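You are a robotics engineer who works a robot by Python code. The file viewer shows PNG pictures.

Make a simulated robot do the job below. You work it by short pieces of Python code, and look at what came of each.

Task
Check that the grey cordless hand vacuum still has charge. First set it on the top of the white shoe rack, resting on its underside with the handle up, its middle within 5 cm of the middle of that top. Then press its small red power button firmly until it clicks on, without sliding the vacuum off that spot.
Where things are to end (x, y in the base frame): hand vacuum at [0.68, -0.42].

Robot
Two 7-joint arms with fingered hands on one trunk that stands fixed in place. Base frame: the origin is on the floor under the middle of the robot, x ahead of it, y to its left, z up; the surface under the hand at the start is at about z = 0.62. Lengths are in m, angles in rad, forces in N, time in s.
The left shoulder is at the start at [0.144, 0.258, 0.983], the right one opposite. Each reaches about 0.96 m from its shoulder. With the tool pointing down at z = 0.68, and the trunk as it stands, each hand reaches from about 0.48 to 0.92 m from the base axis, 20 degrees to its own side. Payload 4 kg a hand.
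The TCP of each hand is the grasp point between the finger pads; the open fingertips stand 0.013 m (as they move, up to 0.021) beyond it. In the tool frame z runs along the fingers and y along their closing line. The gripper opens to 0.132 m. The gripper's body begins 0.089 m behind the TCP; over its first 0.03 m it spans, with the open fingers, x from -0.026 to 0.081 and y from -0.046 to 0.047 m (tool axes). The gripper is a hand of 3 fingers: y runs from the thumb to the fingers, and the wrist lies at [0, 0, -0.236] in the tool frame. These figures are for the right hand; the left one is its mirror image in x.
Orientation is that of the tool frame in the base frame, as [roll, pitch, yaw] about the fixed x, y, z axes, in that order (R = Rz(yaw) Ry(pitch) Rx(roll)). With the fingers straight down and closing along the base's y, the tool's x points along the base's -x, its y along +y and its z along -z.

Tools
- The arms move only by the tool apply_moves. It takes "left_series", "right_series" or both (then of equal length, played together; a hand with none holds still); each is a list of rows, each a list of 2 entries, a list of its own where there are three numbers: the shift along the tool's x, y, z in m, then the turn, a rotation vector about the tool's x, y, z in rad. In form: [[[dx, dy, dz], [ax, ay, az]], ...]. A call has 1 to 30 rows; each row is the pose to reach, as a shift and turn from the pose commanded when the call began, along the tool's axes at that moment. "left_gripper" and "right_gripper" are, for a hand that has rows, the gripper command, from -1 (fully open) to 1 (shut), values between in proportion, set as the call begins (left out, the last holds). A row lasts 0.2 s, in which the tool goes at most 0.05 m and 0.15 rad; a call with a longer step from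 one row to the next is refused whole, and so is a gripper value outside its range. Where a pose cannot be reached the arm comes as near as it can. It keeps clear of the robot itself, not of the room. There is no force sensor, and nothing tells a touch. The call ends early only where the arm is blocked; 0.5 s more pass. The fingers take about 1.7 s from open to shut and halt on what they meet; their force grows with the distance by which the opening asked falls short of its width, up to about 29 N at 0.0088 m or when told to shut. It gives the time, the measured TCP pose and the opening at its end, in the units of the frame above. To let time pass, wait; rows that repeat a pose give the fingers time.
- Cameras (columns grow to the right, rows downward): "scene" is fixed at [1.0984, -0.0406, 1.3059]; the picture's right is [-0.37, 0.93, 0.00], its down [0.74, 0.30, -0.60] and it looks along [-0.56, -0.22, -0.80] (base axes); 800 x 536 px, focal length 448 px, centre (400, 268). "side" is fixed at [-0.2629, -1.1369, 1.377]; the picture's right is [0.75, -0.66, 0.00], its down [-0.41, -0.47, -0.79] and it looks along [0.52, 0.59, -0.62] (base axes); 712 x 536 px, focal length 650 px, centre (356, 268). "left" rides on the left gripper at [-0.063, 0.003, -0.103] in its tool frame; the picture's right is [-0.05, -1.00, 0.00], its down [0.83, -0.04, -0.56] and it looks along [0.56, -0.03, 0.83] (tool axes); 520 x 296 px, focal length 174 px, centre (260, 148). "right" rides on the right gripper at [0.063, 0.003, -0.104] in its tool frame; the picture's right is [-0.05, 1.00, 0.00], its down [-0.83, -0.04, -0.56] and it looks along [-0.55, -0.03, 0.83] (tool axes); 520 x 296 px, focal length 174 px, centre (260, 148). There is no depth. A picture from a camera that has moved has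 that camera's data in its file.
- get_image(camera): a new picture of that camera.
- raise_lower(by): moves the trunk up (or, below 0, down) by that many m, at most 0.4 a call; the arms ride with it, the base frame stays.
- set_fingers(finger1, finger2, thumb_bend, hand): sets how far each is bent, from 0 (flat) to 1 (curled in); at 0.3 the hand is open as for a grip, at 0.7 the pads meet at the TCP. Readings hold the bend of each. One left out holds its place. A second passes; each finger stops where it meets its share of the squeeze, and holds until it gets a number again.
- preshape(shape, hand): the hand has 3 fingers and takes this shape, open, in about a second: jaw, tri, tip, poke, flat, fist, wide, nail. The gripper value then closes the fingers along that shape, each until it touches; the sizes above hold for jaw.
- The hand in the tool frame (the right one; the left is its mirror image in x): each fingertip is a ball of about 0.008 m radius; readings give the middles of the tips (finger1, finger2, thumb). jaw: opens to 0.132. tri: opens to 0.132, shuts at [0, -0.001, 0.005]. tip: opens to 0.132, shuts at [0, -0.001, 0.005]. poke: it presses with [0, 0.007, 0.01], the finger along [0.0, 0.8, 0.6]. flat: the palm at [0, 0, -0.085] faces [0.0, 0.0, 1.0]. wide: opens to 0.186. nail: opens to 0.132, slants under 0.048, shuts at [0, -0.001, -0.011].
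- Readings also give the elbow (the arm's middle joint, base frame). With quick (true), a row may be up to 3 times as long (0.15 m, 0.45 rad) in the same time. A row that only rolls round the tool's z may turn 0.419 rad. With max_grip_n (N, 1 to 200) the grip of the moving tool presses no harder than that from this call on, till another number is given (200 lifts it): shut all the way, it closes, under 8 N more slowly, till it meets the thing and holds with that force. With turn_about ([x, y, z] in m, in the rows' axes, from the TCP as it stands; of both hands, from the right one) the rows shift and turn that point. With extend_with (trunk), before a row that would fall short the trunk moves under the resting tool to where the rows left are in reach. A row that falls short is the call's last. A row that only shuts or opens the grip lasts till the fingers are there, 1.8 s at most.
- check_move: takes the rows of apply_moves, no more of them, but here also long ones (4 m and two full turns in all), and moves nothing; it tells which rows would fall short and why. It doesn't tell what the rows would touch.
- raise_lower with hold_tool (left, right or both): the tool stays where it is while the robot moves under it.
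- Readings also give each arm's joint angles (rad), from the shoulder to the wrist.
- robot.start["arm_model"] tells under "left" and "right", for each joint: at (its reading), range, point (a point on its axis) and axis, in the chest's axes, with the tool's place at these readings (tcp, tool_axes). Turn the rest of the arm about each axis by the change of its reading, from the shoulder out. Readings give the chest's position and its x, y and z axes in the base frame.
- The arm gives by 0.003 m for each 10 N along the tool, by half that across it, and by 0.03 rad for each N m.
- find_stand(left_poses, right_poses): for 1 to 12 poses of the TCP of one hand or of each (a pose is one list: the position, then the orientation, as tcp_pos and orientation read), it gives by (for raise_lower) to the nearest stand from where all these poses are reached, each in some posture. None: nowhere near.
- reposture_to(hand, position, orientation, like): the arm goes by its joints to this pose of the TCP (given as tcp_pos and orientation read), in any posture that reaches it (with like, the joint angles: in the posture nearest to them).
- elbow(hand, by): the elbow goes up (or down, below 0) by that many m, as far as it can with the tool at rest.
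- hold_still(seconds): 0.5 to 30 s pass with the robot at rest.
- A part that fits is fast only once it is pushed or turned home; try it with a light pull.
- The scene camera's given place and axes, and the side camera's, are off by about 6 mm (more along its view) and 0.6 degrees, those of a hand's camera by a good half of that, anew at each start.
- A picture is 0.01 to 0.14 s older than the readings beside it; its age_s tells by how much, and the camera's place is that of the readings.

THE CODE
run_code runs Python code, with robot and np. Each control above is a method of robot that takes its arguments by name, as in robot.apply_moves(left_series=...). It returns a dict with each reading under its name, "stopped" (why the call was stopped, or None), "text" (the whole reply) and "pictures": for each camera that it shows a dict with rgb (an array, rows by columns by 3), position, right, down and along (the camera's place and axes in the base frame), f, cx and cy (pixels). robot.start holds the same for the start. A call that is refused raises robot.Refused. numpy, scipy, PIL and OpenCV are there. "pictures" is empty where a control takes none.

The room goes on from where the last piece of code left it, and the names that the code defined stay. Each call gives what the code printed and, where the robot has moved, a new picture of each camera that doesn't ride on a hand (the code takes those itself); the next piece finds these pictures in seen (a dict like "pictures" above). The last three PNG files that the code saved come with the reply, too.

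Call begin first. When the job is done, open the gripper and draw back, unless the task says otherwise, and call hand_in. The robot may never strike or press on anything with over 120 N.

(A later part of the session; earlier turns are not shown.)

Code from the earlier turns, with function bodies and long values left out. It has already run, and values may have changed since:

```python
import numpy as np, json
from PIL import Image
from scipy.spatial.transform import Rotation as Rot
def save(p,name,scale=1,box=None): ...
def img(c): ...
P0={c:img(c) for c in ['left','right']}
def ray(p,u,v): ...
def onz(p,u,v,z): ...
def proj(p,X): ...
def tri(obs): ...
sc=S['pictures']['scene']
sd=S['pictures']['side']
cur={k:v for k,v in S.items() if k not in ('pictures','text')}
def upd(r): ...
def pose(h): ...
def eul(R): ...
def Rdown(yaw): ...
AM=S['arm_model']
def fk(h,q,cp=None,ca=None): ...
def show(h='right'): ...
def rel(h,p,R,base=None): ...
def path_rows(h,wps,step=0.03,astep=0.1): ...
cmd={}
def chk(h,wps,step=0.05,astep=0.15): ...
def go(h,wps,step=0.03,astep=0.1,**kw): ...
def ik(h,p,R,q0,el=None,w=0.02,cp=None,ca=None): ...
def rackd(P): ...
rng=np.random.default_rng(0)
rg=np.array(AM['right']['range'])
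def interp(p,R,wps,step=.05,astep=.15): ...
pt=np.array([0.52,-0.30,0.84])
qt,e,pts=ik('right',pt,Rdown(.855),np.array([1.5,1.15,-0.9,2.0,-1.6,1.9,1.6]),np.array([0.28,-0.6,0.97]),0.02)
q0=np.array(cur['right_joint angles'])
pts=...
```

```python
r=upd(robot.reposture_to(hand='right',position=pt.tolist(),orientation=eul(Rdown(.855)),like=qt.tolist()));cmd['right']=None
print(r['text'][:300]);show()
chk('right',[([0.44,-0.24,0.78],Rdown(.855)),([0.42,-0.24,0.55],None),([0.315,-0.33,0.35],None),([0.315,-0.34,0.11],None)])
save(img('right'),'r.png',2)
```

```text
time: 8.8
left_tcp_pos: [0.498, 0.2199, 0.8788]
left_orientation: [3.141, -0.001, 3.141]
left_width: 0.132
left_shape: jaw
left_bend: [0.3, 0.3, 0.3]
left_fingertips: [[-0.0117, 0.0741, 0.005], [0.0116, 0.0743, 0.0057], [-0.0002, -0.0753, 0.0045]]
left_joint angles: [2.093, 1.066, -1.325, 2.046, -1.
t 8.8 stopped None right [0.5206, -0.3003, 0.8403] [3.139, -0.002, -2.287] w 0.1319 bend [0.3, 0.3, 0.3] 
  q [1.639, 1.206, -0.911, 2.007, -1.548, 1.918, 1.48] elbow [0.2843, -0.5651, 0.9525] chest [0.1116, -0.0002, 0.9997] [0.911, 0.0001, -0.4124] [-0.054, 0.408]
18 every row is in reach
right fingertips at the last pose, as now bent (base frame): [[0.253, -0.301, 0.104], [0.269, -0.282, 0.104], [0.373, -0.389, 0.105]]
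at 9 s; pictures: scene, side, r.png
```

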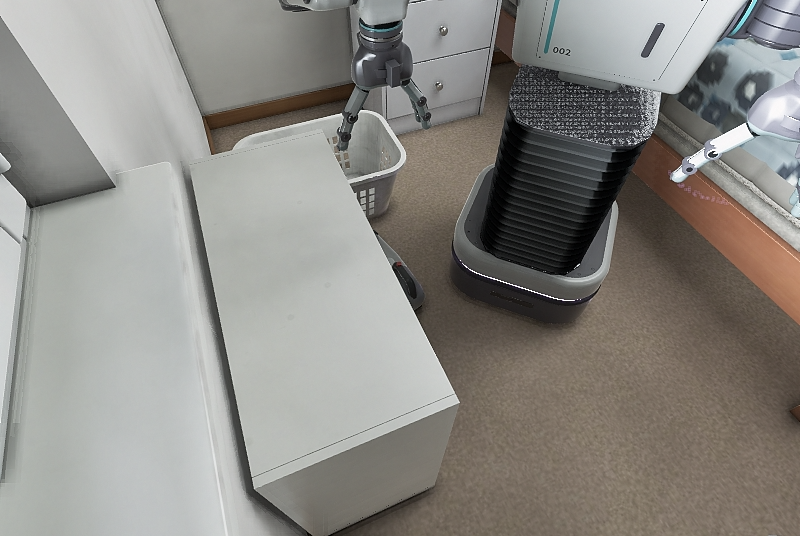

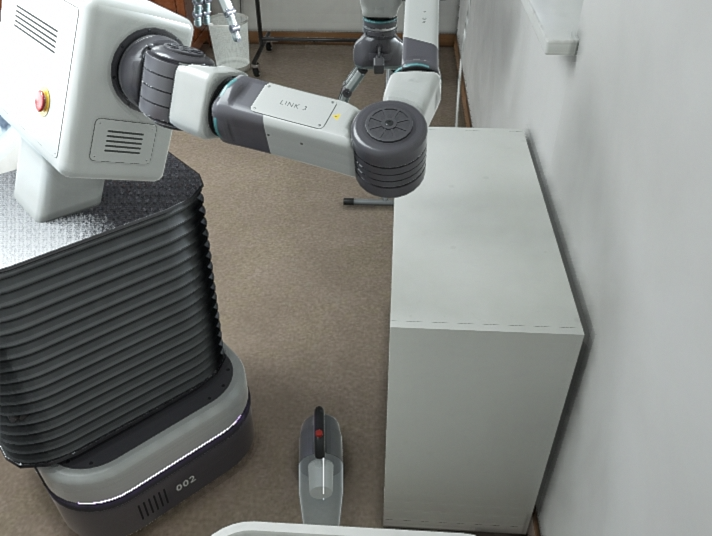

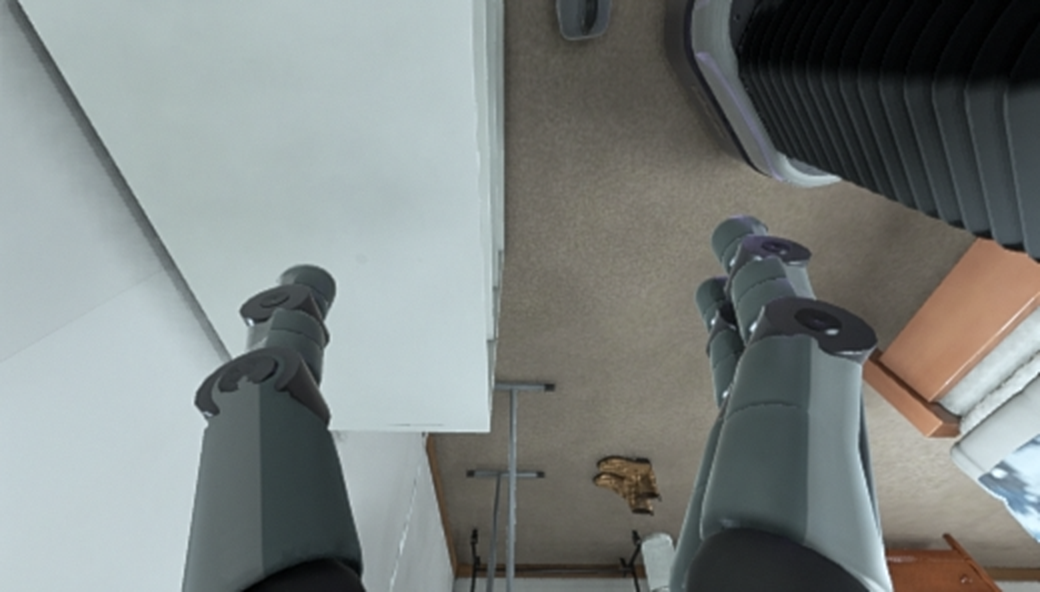

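```python
go('right',[([0.45,-0.22,0.78],Rdown(.855)),([0.42,-0.24,0.55],None)],step=0.03)
print(rackd(np.array(cur['right_elbow'])))
save(img('right'),'r.png',2)
```

```text
t 11.9 stopped None right [0.4201, -0.2402, 0.5498] [3.141, 0.006, -2.286] w 0.1319 bend [0.3, 0.3, 0.3] 
  q [1.166, 1.208, -1.251, 2.208, -2.08, 1.365, 1.719] elbow [0.2534, -0.5646, 0.8767] chest [0.1139, 0.0007, 0.9976] [0.9095, 0.0001, -0.4157] [-0.054, 0.408]
0.04101219330881971
at 12 s; pictures: scene, side, r.png
```

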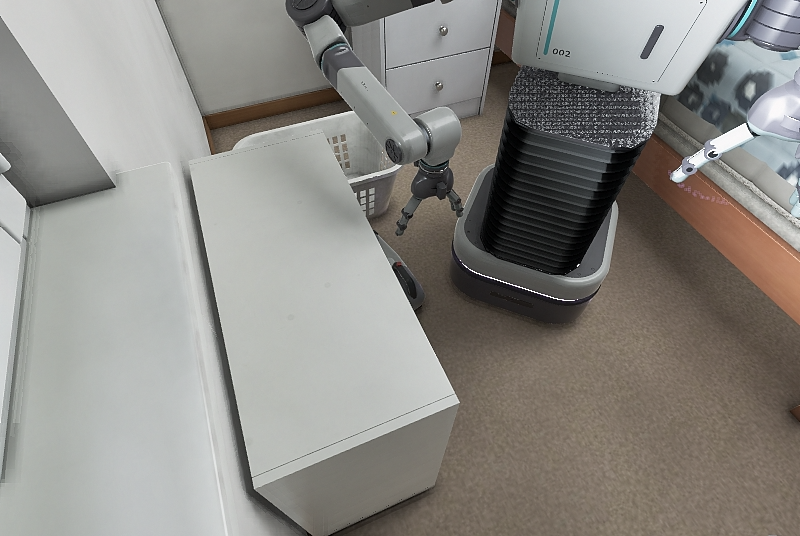

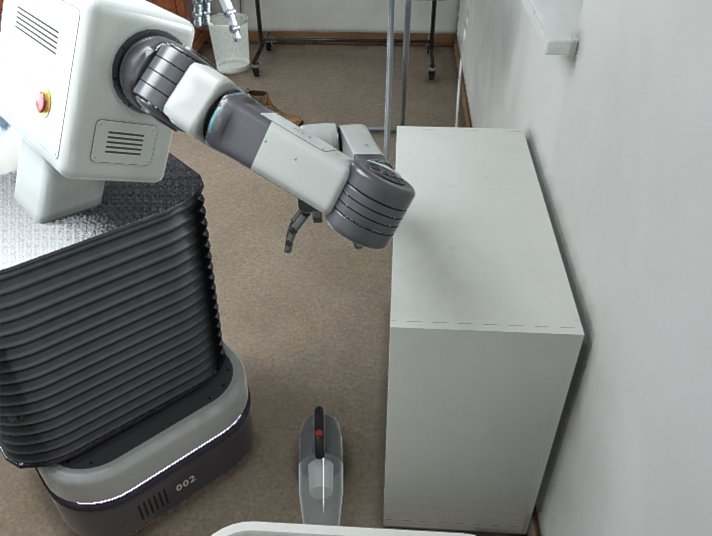

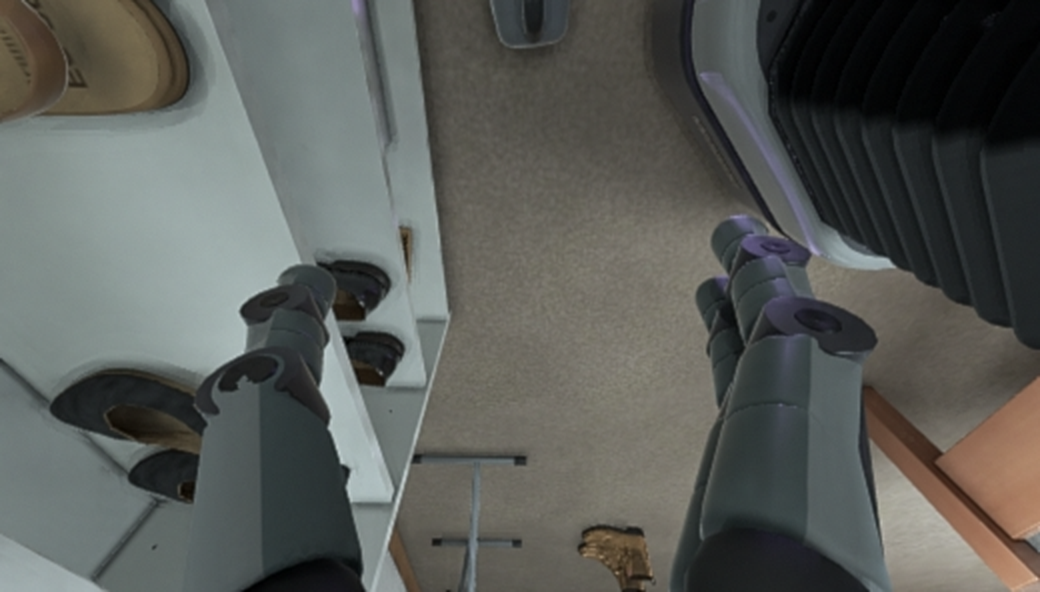

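```python
r=upd(robot.elbow(hand='right',by=-0.08));show();print(rackd(np.array(cur['right_elbow'])))
def Rt(yaw,pitch=0,roll=0): return Rdown(yaw)@Rot.from_euler('y',pitch).as_matrix()@Rot.from_euler('x',roll).as_matrix()
go('right',[([0.30,-0.35,0.42],Rt(.855,0.35))],step=0.03)
print(rackd(np.array(cur['right_elbow'])))
V=[img('right')];save(V[-1],'r.png',2)
```

```text
t 13.4 stopped None right [0.4212, -0.2393, 0.5499] [3.139, 0.006, -2.286] w 0.1319 bend [0.3, 0.3, 0.3] 
  q [0.576, 1.056, -0.6, 2.22, -2.225, 1.571, 1.559] elbow [0.1983, -0.5478, 0.804] chest [0.1136, 0.0008, 0.9979] [0.9097, 0.0, -0.4152] [-0.054, 0.408]
0.09185317087613253
t 15.5 stopped None right [0.3026, -0.3499, 0.4196] [-3.136, -0.35, -2.288] w 0.1319 bend [0.3, 0.3, 0.3] 
  q [0.37, 1.14, -0.766, 2.033, -2.419, 1.494, 1.538] elbow [0.1568, -0.5557, 0.8191] chest [0.1128, 0.0005, 0.9967] [0.9099, 0.0001, -0.4148] [-0.054, 0.408]
0.11561195872400058
at 16 s; pictures: scene, side, r.png
```

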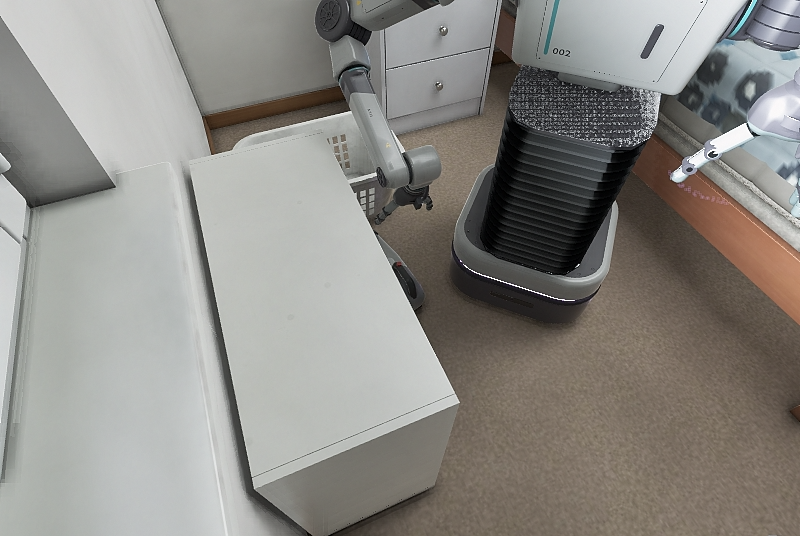

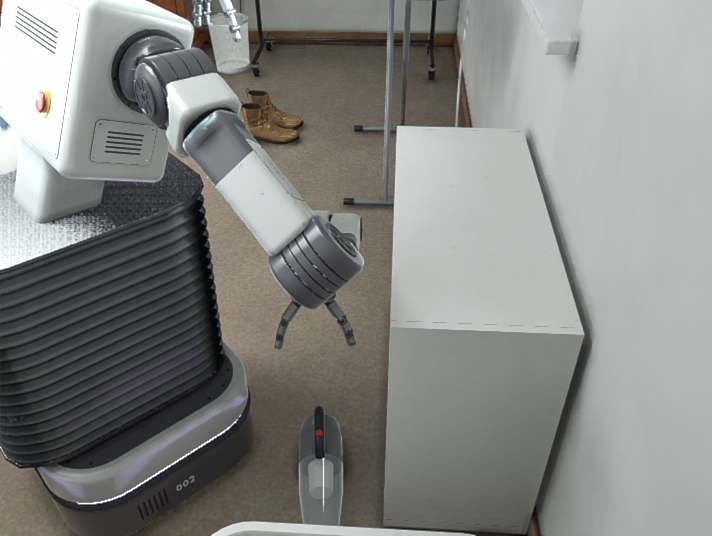

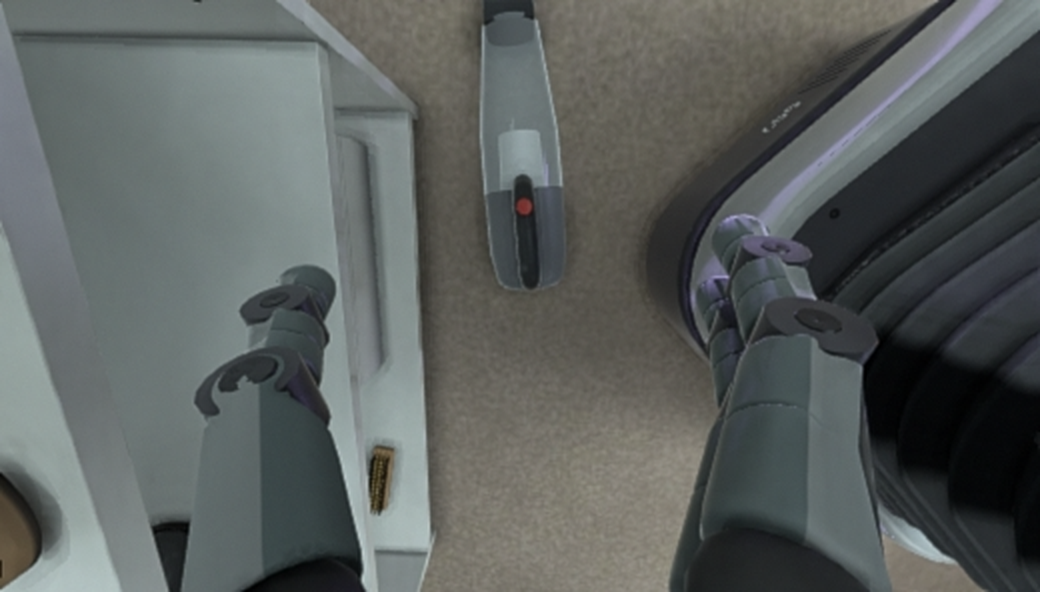

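```python
p=V[0]
for z in (0.03,0.1,0.2): print('base corner',z,onz(p,324,130,z),onz(p,345,135,z+0.05))
print('rack foot',onz(p,207,55,0.0),onz(p,215,265,0.0))
print('button',tri([(sd,319,433),(P0['left'],324.5,85),(P0['right'],278,7.5),(sc,398.7,264),(p,262.2,103)]))
go('right',[([0.30,-0.355,0.27],Rt(.855,0.2))],step=0.025)
print(rackd(np.array(cur['right_elbow'])))
V.append(img('right'));save(V[-1],'r.png',4,(160,0,360,220))
```

```text
base corner 0.03 [ 0.2064 -0.1939  0.03  ] [ 0.1826 -0.1625  0.08  ]
base corner 0.1 [ 0.2172 -0.2175  0.1   ] [ 0.1982 -0.1934  0.15  ]
base corner 0.2 [ 0.2326 -0.2511  0.2   ] [ 0.2206 -0.2376  0.25  ]
rack foot [ 0.306  -0.5782  0.    ] [ 0.831  -0.0628  0.    ]
button (array([ 0.2858, -0.3724,  0.1574]), [array([-1.4876,  0.6718]), array([ 0.1269, -0.4261]), array([-0.127 ,  0.6783]), array([ 0.3678, -0.6599]), array([-0.8844,  0.2461])])
t 17.3 stopped None right [0.3007, -0.3561, 0.2693] [3.137, -0.203, -2.288] w 0.1319 bend [0.3, 0.3, 0.3] 
  q [0.314, 0.941, -0.82, 1.609, -2.534, 1.075, 1.388] elbow [0.1435, -0.519, 0.7609] chest [0.1128, 0.0004, 0.9967] [0.9099, 0.0001, -0.4148] [-0.054, 0.408]
0.1509672977833279
at 17 s; pictures: scene, side, r.png
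```

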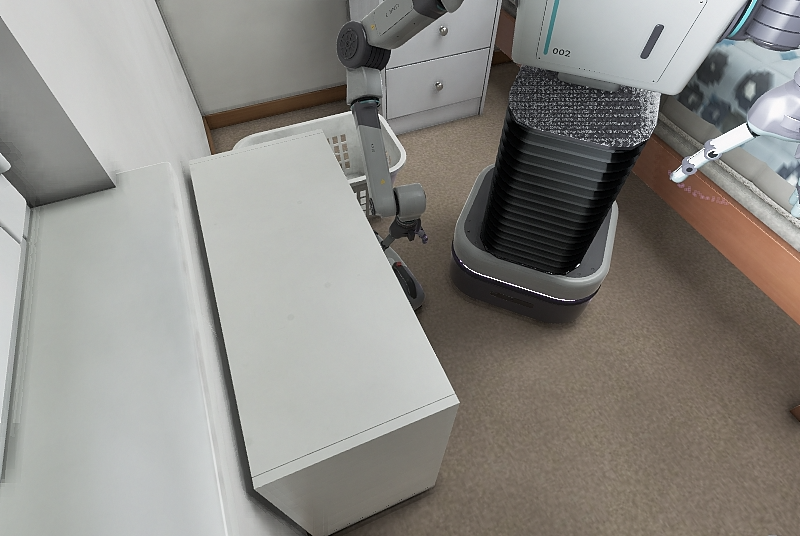

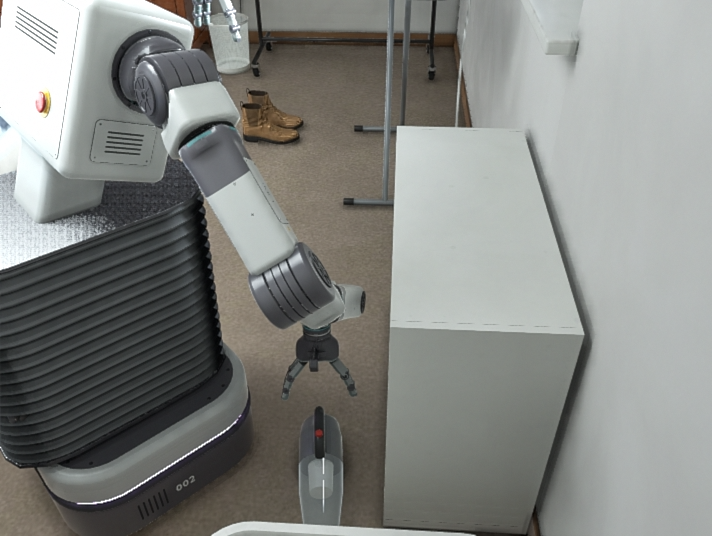

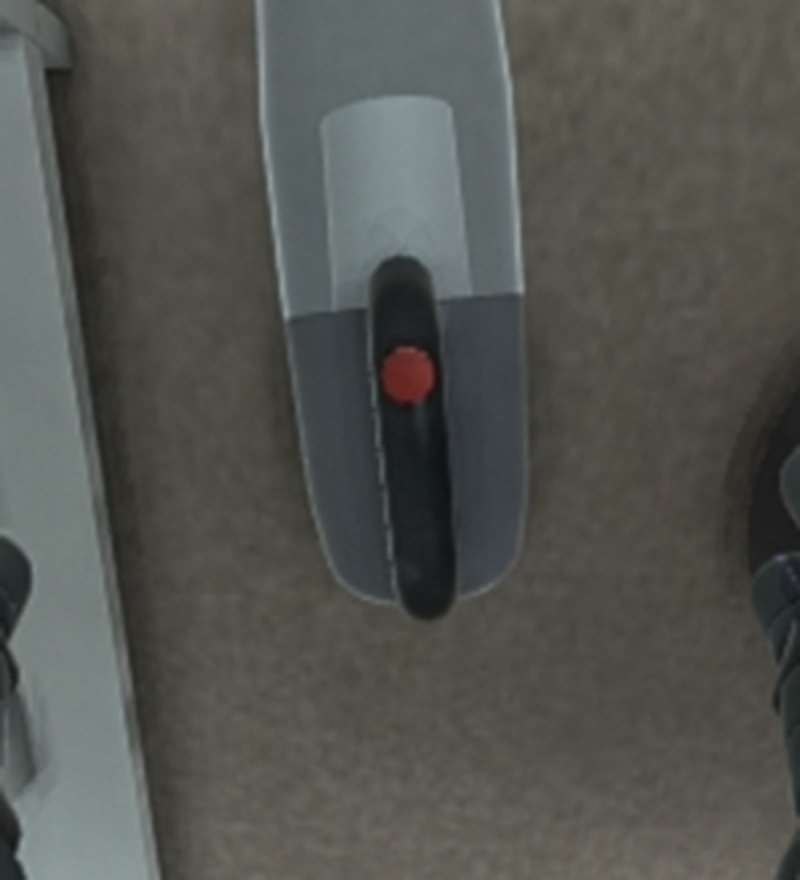

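```python
wps=[([0.32,-0.27,0.27],Rt(-0.45,0)),([0.315,-0.235,0.21],None)]
chk('right',wps)
go('right',wps,step=0.025,astep=0.12)
V.append(img('right'));save(V[-1],'r.png',2)
```

```text
11 every row is in reach
right fingertips at the last pose, as now bent (base frame): [[0.338, -0.163, 0.204], [0.359, -0.174, 0.204], [0.284, -0.302, 0.205]]
t 21.1 stopped None right [0.314, -0.236, 0.2091] [3.142, 0.0, 2.692] w 0.1319 bend [0.3, 0.3, 0.3] 
  q [0.143, 0.539, -0.548, 1.454, -2.794, 0.942, 2.517] elbow [0.0845, -0.4176, 0.6863] chest [0.1116, 0.0012, 0.9989] [0.9109, -0.0001, -0.4126] [-0.054, 0.408]
at 21 s; pictures: scene, side, r.png
```

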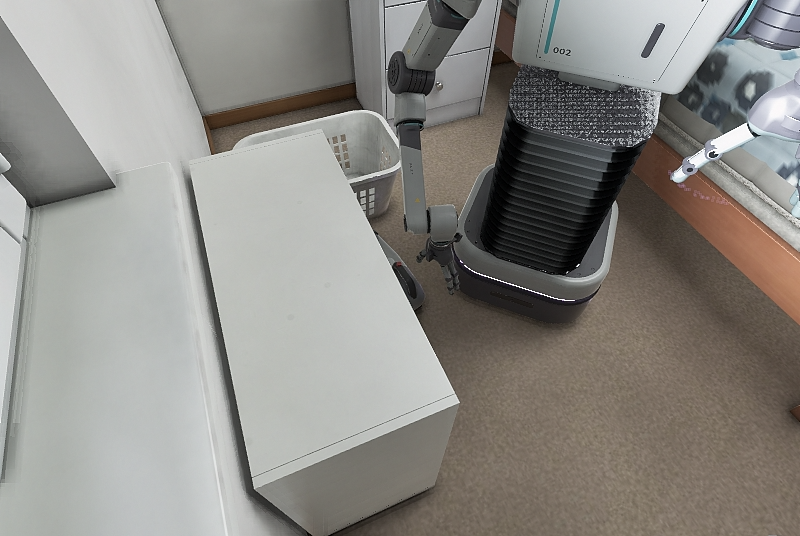

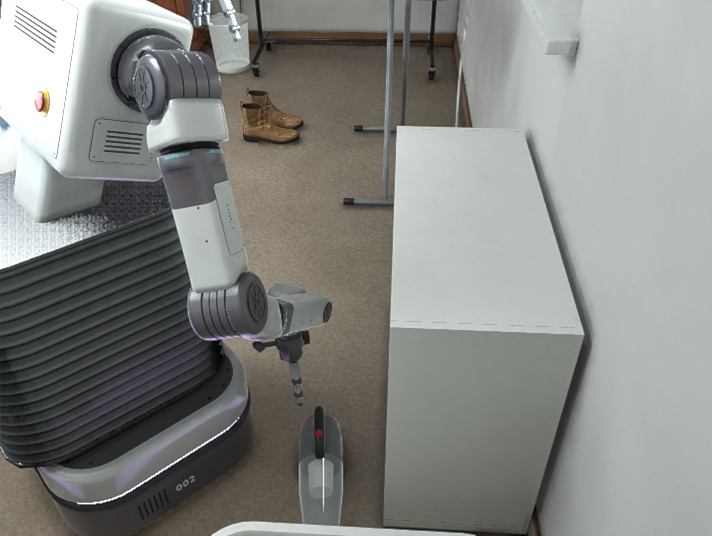

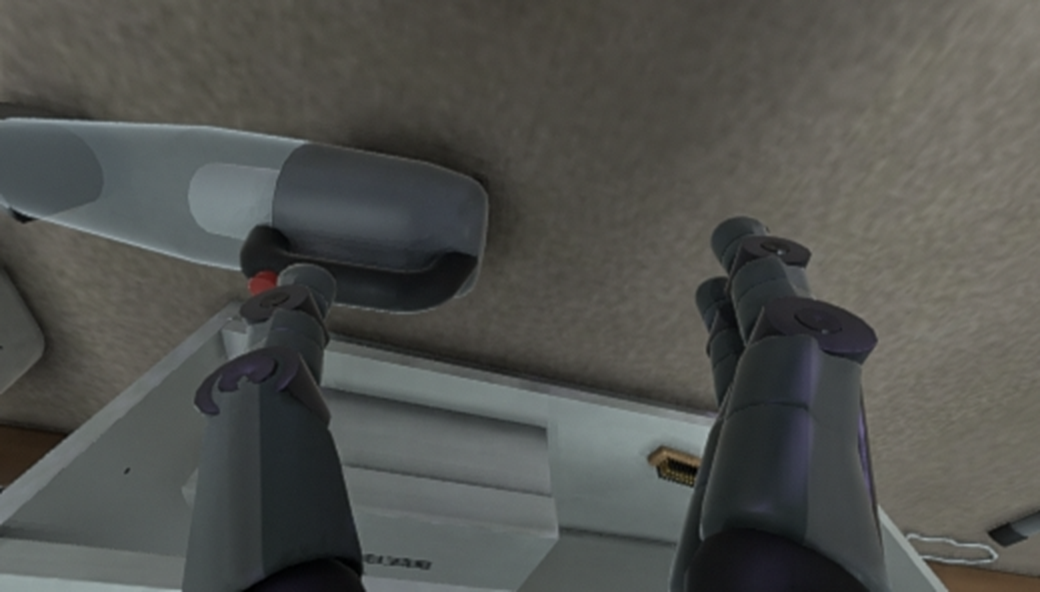

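```python
go('right',[([0.283,-0.287,0.215],Rt(-0.55,0))],step=0.02,astep=0.12)
V.append(img('right'));save(V[-1],'r.png',5,(130,40,330,190))
import cv2
def redc(p,thr=35):
    a=p['rgb'].astype(float);m=(a[...,0]-np.maximum(a[...,1],a[...,2])>thr)&(a[...,0]>1.6*a[...,1])
    n,l,st,c=cv2.connectedComponentsWithStats(m.astype(np.uint8))
    return [((c[i]+.5).round(1),st[i,4]) for i in range(1,n) if st[i,4]>4]
for p in V: print(redc(p))
```

```text
t 22.5 stopped None right [0.285, -0.2887, 0.213] [3.139, 0.0, 2.594] w 0.1319 bend [0.3, 0.3, 0.3] 
  q [0.026, 0.637, -0.471, 1.503, -2.719, 0.869, 2.553] elbow [0.0631, -0.4454, 0.7105] chest [0.1115, 0.001, 0.9989] [0.9109, 0.0, -0.4126] [-0.054, 0.408]
[(array([262.3, 103.3]), np.int32(45))]
[(array([262.2,  94. ]), np.int32(126))]
[(array([131.4, 141.3]), np.int32(101))]
[(array([197.2, 147.5]), np.int32(133))]
at 23 s; pictures: scene, side, r.png
```

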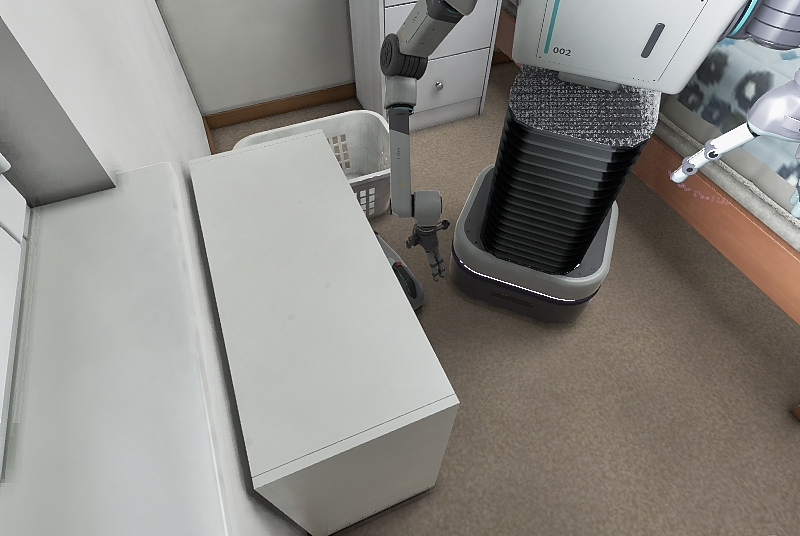

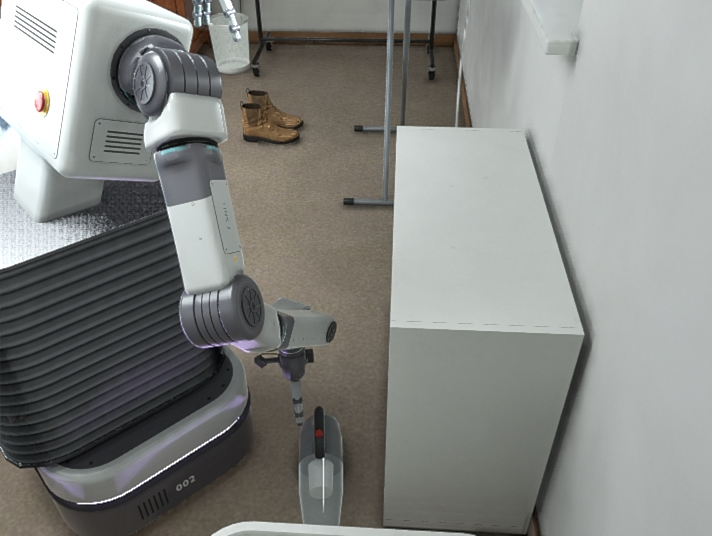

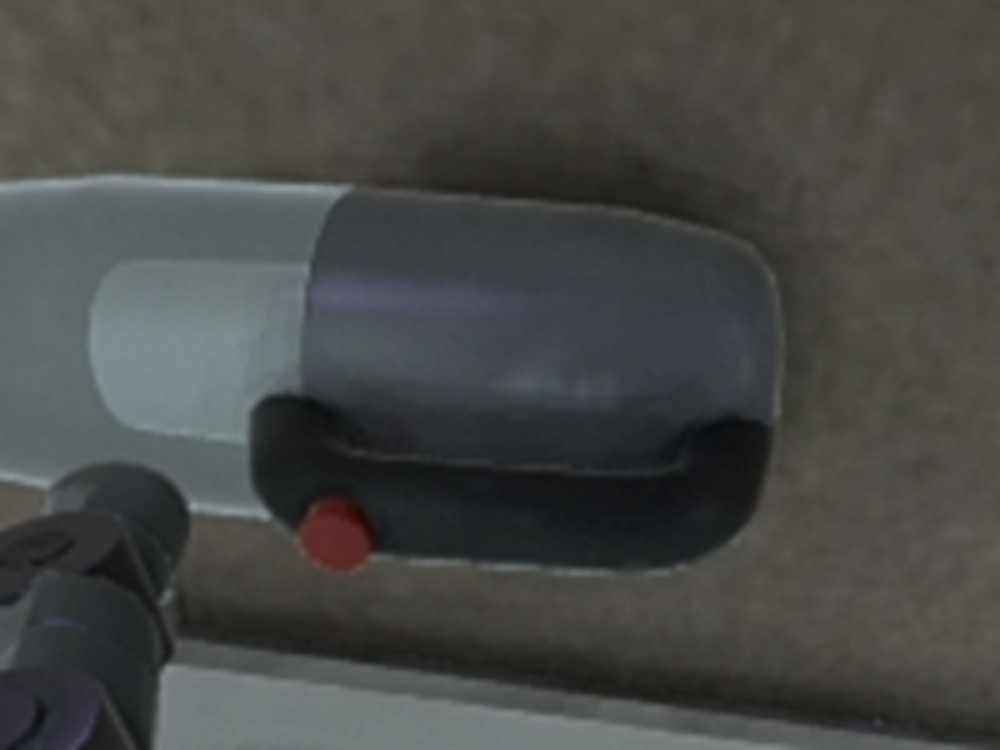

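```python
B,res=tri([(V[0],262.3,103.3),(V[1],262.2,94),(V[3],197.4,148.3),(V[2],131.4,142)])
print(B,res)
def plane_of(p,a,b):
    o,d1=ray(p,*a);_,d2=ray(p,*b);n=np.cross(d1,d2);n/=np.linalg.norm(n);return n,n@o
# bar centre line from two views
def f3(x,y): return (130+x/5,40+y/5)
def f1(x,y): return (160+x/4,y/4)
n1,c1=plane_of(V[1],f1(412,410),f1(424,560)); n2,c2=plane_of(V[3],f3(420,510),f3(640,522))
ax=np.cross(n1,n2);ax/=np.linalg.norm(ax);ax*=np.sign(ax[0]);print('axis',ax,np.degrees(np.arctan2(ax[1],ax[0])))
X=np.linalg.solve(np.array([n1,n2,ax]),[c1,c2,ax@B]);print('bar under button',X)
from PIL import ImageDraw
def rect(p,O,e1,e2,r1,r2,res=0.0004,grid=0.02):
    a=np.arange(r1[0],r1[1],res);b=np.arange(r2[1],r2[0],-res)
    Pn=O+a[None,:,None]*e1+b[:,None,None]*e2-p['position']
    z=Pn@p['along'];u=p['cx']+p['f']*(Pn@p['right'])/z-.5;v=p['cy']+p['f']*(Pn@p['down'])/z-.5
    im=Image.fromarray(cv2.remap(np.ascontiguousarray(p['rgb']),u.astype(np.float32),v.astype(np.float32),cv2.INTER_CUBIC))
    im=im.point(lambda x:int(255*(x/255)**0.7))
    d=ImageDraw.Draw(im)
    for g in np.arange(np.ceil(r1[0]/grid)*grid,r1[1],grid):
        x=(g-r1[0])/res;d.text((x+2,2),'%.2f'%g,fill=(255,255,0))
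        for h in np.arange(np.ceil(r2[0]/grid)*grid,r2[1],grid):
            y=(r2[1]-h)/res;d.line([x-2,y,x+2,y],fill=(255,255,0));d.line([x,y-2,x,y+2],fill=(255,255,0))
    for h in np.arange(np.ceil(r2[0]/grid)*grid,r2[1],grid): d.text((2,(r2[1]-h)/res),'%.2f'%h,fill=(0,255,255))
    return im
A=np.array([ax[0],ax[1],0]);A/=np.linalg.norm(A);N=np.array([-A[1],A[0],0]);Z=np.array([0,0,1.])
O=np.array([B[0],B[1],0])
rect(V[3],O,A,Z,(-0.2,0.2),(0,0.2)).save('a.png')
rect(V[0],O+0.05*Z,A,N,(-0.32,0.16),(-0.1,0.1),0.0005).save('b.png')
rect(V[1],O+X[2]*Z,A,N,(-0.1,0.16),(-0.06,0.06),0.0003).save('c.png')
```

```text
[ 0.2833 -0.3711  0.1559] [array([ 0.3442, -0.4255]), array([ 1.0006, -0.8614]), array([-0.7728,  0.1009]), array([3.0568, 1.9646])]
axis [ 0.6294  0.7768 -0.0233] 50.98500728107001
bar under button [ 0.284  -0.3721  0.1388]
at 23 s; pictures: a.png, b.png, c.png
```

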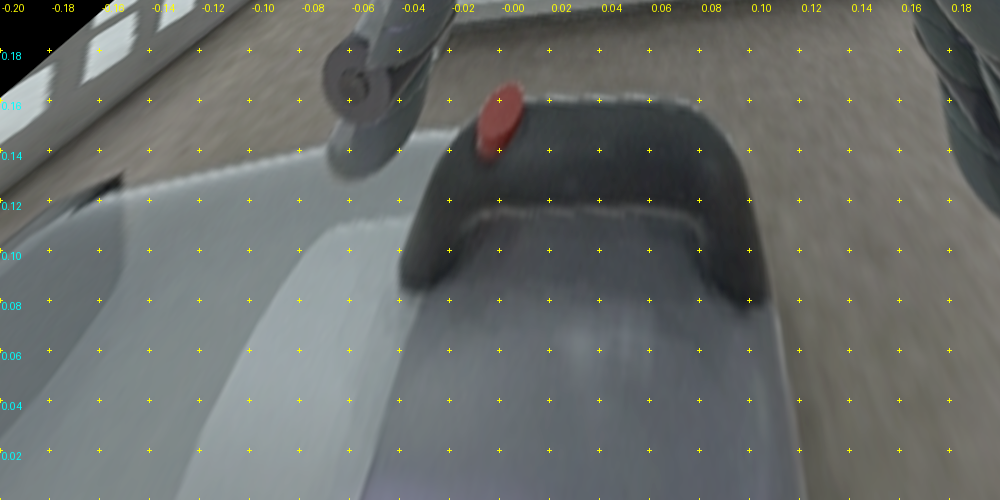

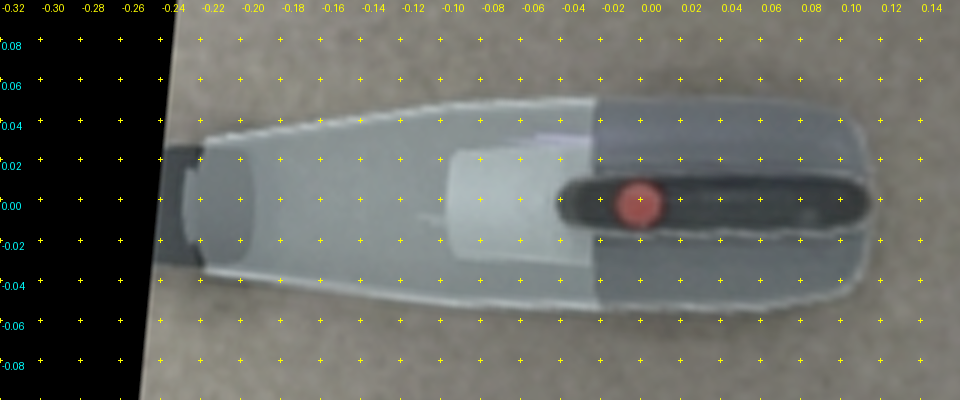

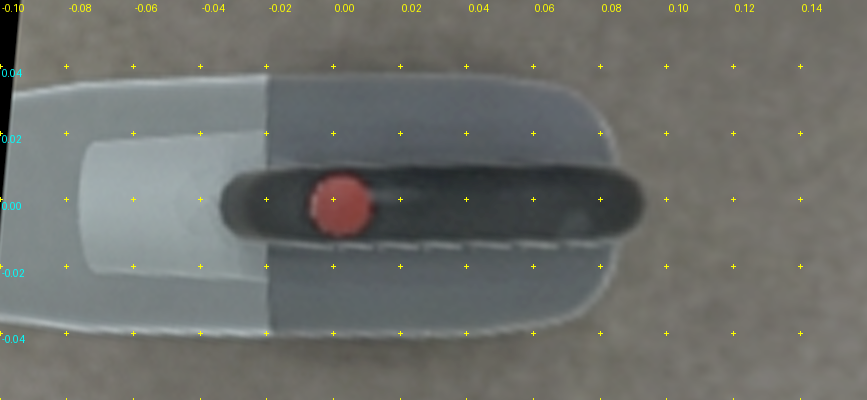

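```python
yawv=np.radians(50.5);A=np.array([np.cos(yawv),np.sin(yawv),0]);N=np.array([-A[1],A[0],0]);O=np.array([0.2838,-0.3718,0])
go('right',[(O+0.018*A+0.22*Z,Rt(yawv))],step=0.02,astep=0.12)
def grip(h,g,n=1,**kw):
    r=upd(robot.apply_moves(**{h+'_series':[[[0,0,0],[0,0,0]]]*n,h+'_gripper':g},**kw));return r
ims=[]
for g in (0.2,0.64):
    grip('right',g,2);print(g,cur['right_width'],cur['right_bend'],cur['right_fingertips'])
    p=img('right');save(p,'r%d.png'%len(ims),2);ims.append(p)
save(img('side'),'s.png',6,(260,340,380,480))
show()
```

```text
t 25.4 stopped None right [0.2973, -0.3591, 0.2193] [3.14, -0.001, -2.254] w 0.1319 bend [0.3, 0.3, 0.3] 
  q [0.302, 0.937, -0.895, 1.44, -2.45, 0.686, 1.272] elbow [0.1407, -0.5166, 0.7628] chest [0.1134, -0.0004, 0.9966] [0.9101, 0.0001, -0.4145] [-0.054, 0.408]
0.2 0.0523 [0.55, 0.55, 0.54] [[0.012, 0.0326, 0.005], [-0.0123, 0.0327, 0.0052], [0.0001, -0.0347, 0.0039]]
0.64 0.0228 [0.64, 0.64, 0.63] [[0.0121, 0.0179, 0.0051], [-0.0109, 0.0181, 0.0048], [0.0001, -0.0192, 0.0043]]
t 28.9 stopped None right [0.2972, -0.3587, 0.2197] [3.14, 0.002, -2.256] w 0.0228 bend [0.64, 0.64, 0.63] 
  q [0.302, 0.939, -0.894, 1.442, -2.45, 0.688, 1.274] elbow [0.1366, -0.5187, 0.7595] chest [0.1133, -0.0004, 0.9966] [0.9101, 0.0001, -0.4144] [-0.054, 0.408]
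at 29 s; pictures: scene, side, r0.png, r1.png, s.png
```

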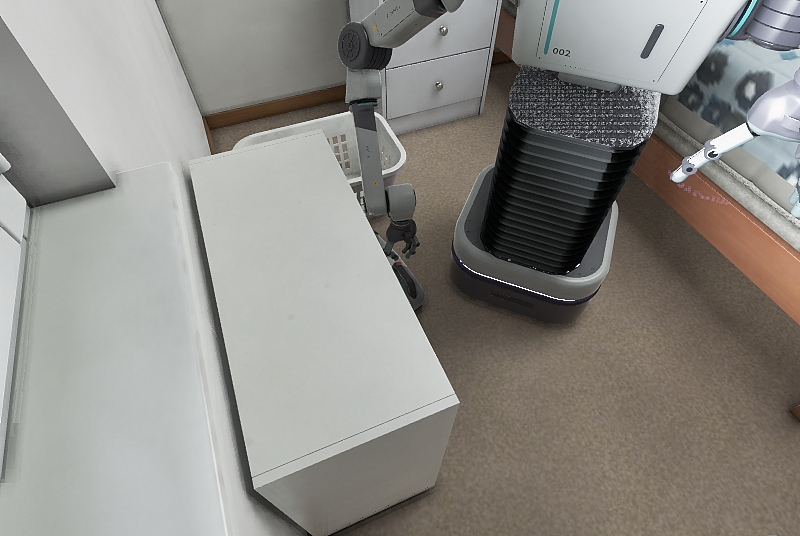

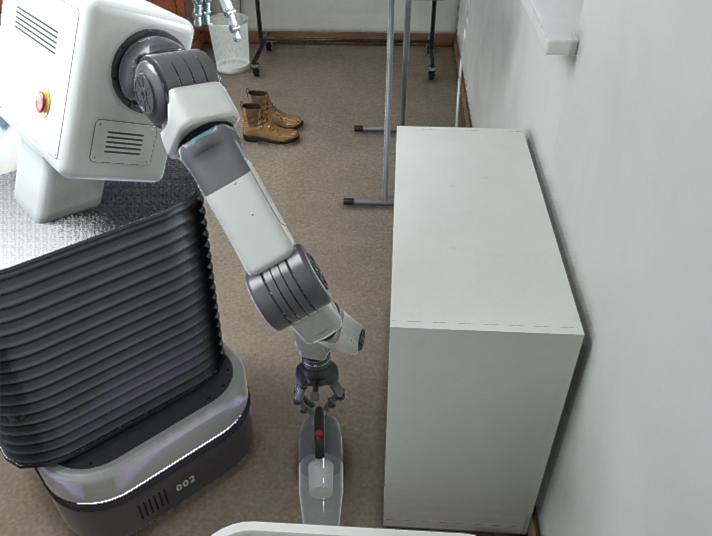

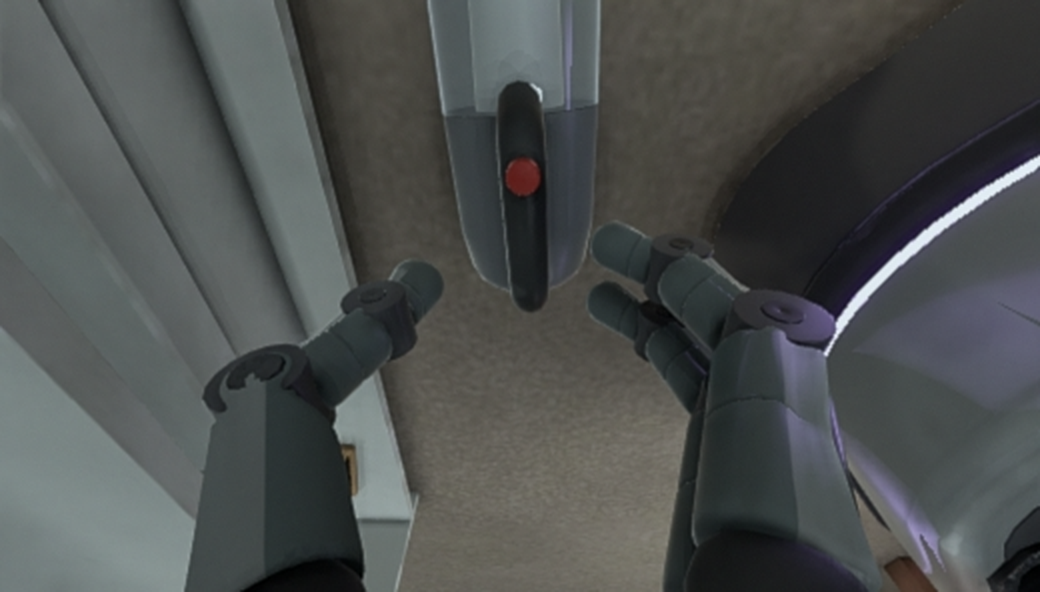

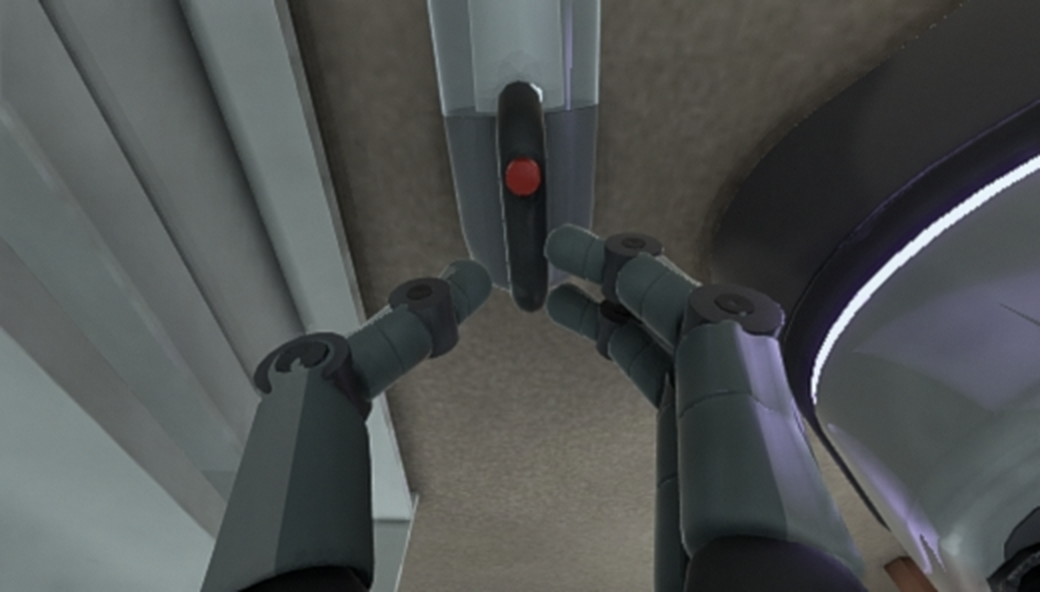

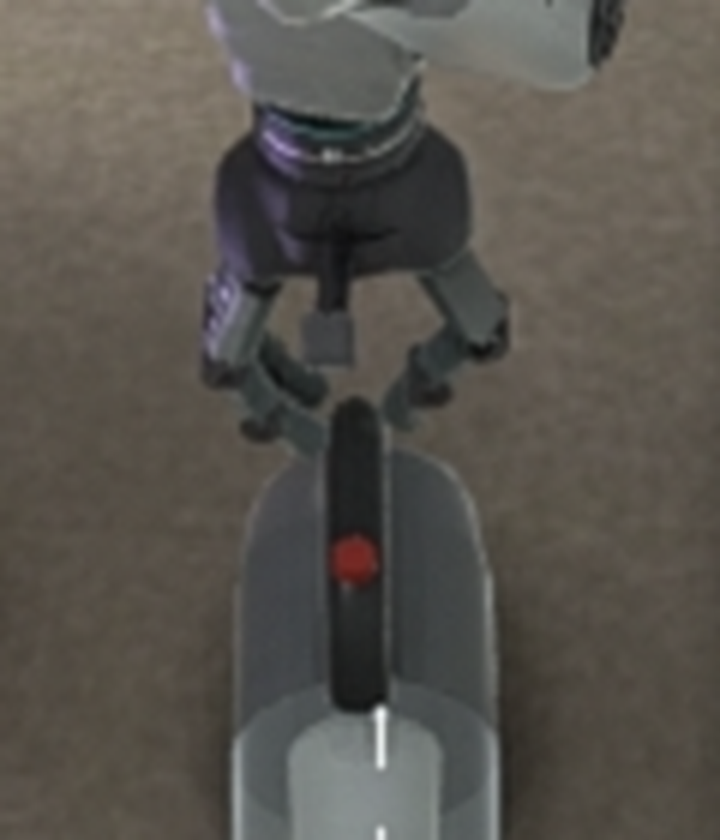

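```python
def tipsw(h='right'):
    p,R=pose(h);return np.array([p+R@np.array(t) for t in cur[h+'_fingertips']])
def overlay(p,name,pts,scale=4,box=(160,60,360,220),rad=0.008):
    im=Image.fromarray(p['rgb']).crop(box);im=im.resize((im.width*scale,im.height*scale),Image.LANCZOS).point(lambda x:int(255*(x/255)**0.75));d=ImageDraw.Draw(im)
    for X in pts:
        u=(proj(p,X)-box[:2])*scale;r=rad*p['f']/((X-p['position'])@p['along'])*scale
        d.ellipse([u[0]-r,u[1]-r,u[0]+r,u[1]+r],outline=(255,255,0));d.point(tuple(u),fill=(255,255,0))
    im.save(name)
overlay(ims[1],'a.png',list(tipsw())+[O+0.156*Z])
V.append(ims[1])
grip('right',0.1,2)
go('right',[(O+0.01*A+0.175*Z,Rt(yawv))],step=0.012)
V.append(img('right'));overlay(V[-1],'b.png',list(tipsw())+[O+0.156*Z])
print([redc(p) for p in V[-2:]])
print(tri([(p,*redc(p)[0][0]) for p in (V[0],V[1],V[4],V[5])]))
```

```text
t 31.3 stopped None right [0.2917, -0.3642, 0.1736] [3.14, 0.002, -2.256] w 0.0588 bend [0.52, 0.52, 0.52] 
  q [0.33, 0.827, -0.915, 1.23, -2.417, 0.595, 1.168] elbow [0.1405, -0.4899, 0.7342] chest [0.1134, -0.0003, 0.9966] [0.9101, 0.0001, -0.4145] [-0.054, 0.408]
[[(array([261.7,  88.4]), np.int32(240))], [(array([261. , 114.7]), np.int32(354))]]
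(array([ 0.2845, -0.3711,  0.154 ]), [array([-0.1096, -0.0158]), array([ 0.2051, -0.306 ]), array([-0.3831,  0.9012]), array([ 0.4562, -0.6088])])
at 31 s; pictures: scene, side, a.png, b.png
```

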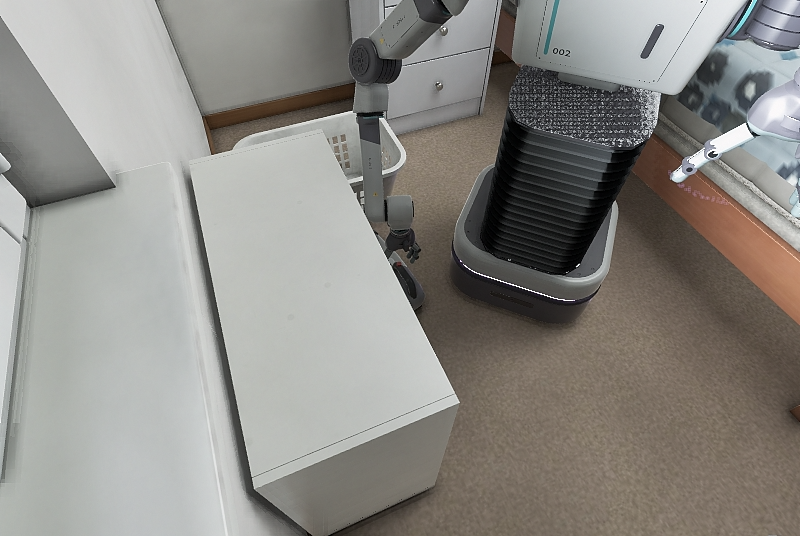

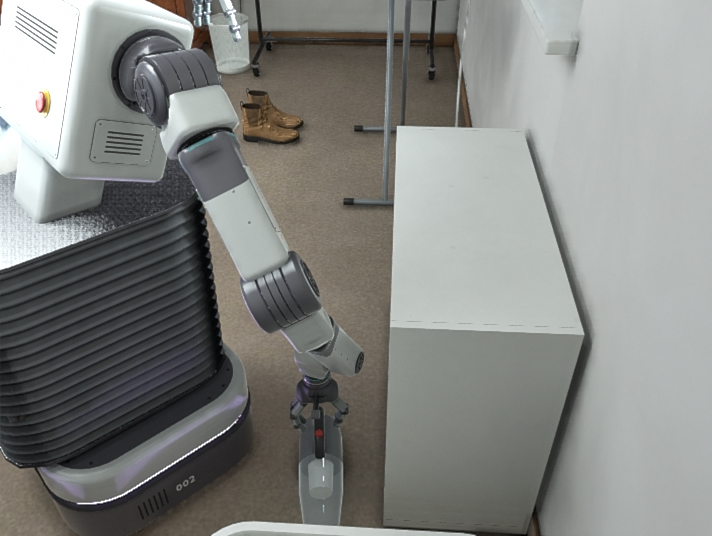

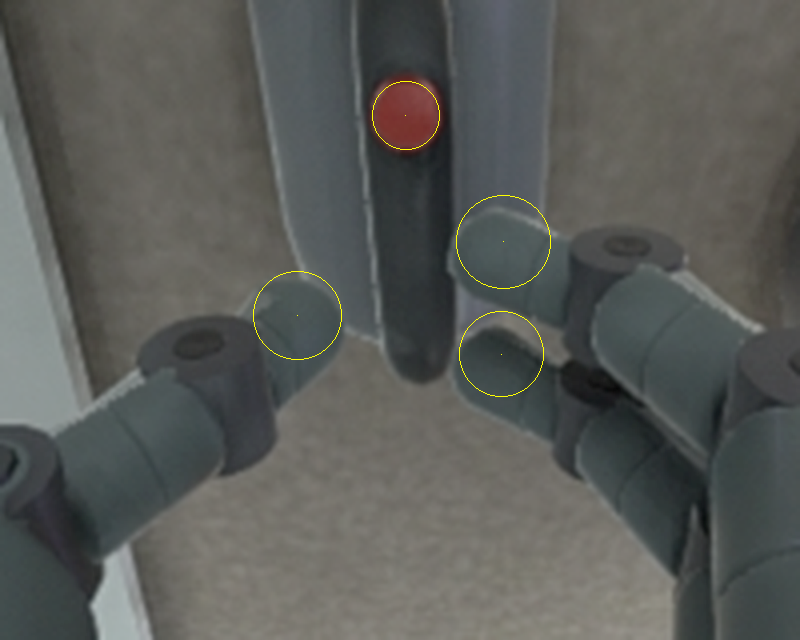

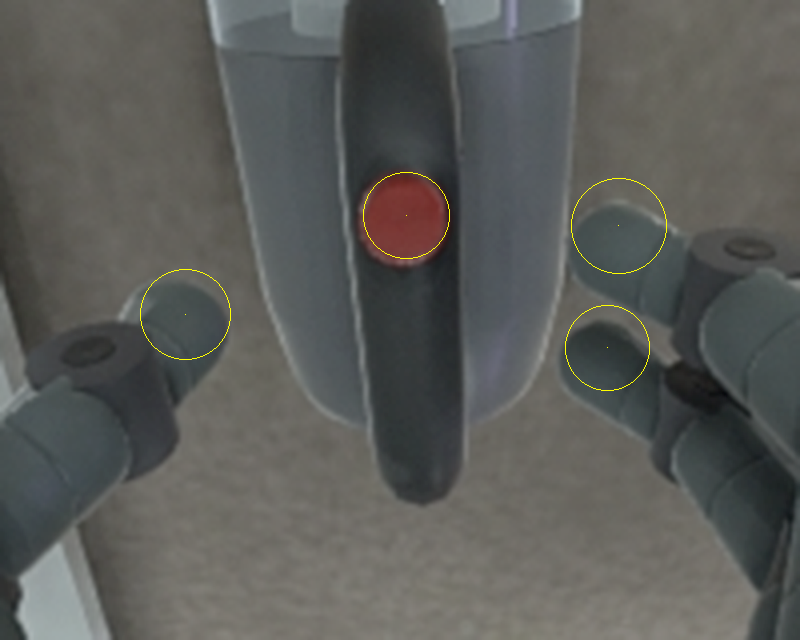

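```python
go('right',[(O+0.007*A+0.137*Z,Rt(yawv))],step=0.01)
V.append(img('right'));overlay(V[-1],'a.png',list(tipsw()))
grip('right',1.0,4);show();print(cur['right_fingertips'])
G0=img('right');overlay(G0,'b.png',list(tipsw()))
poseG=pose('right');print(redc(V[-1]),redc(G0))
save(img('side'),'s.png',6,(260,380,380,530))
```

```text
t 32.5 stopped None right [0.2897, -0.3679, 0.1348] [3.138, 0.002, -2.256] w 0.0588 bend [0.52, 0.52, 0.52] 
  q [0.374, 0.717, -0.935, 1.011, -2.34, 0.506, 1.028] elbow [0.1485, -0.4621, 0.7109] chest [0.1134, -0.0003, 0.9966] [0.91, 0.0001, -0.4145] [-0.054, 0.408]
t 36.1 stopped None right [0.2886, -0.3656, 0.1326] [3.138, 0.0, -2.256] w 0.0197 bend [0.63, 0.63, 0.66] 
  q [0.374, 0.714, -0.935, 1.005, -2.344, 0.506, 1.03] elbow [0.1462, -0.4593, 0.7092] chest [0.1138, -0.0007, 0.9965] [0.9098, 0.0002, -0.4149] [-0.054, 0.408]
[[0.0116, 0.0198, 0.0038], [-0.0117, 0.0194, 0.0049], [-0.0005, -0.0125, 0.0027]]
[(array([264. , 147.1]), np.int32(587))] [(array([264. , 148.4]), np.int32(571))]
at 36 s; pictures: scene, side, a.png, b.png, s.png
```

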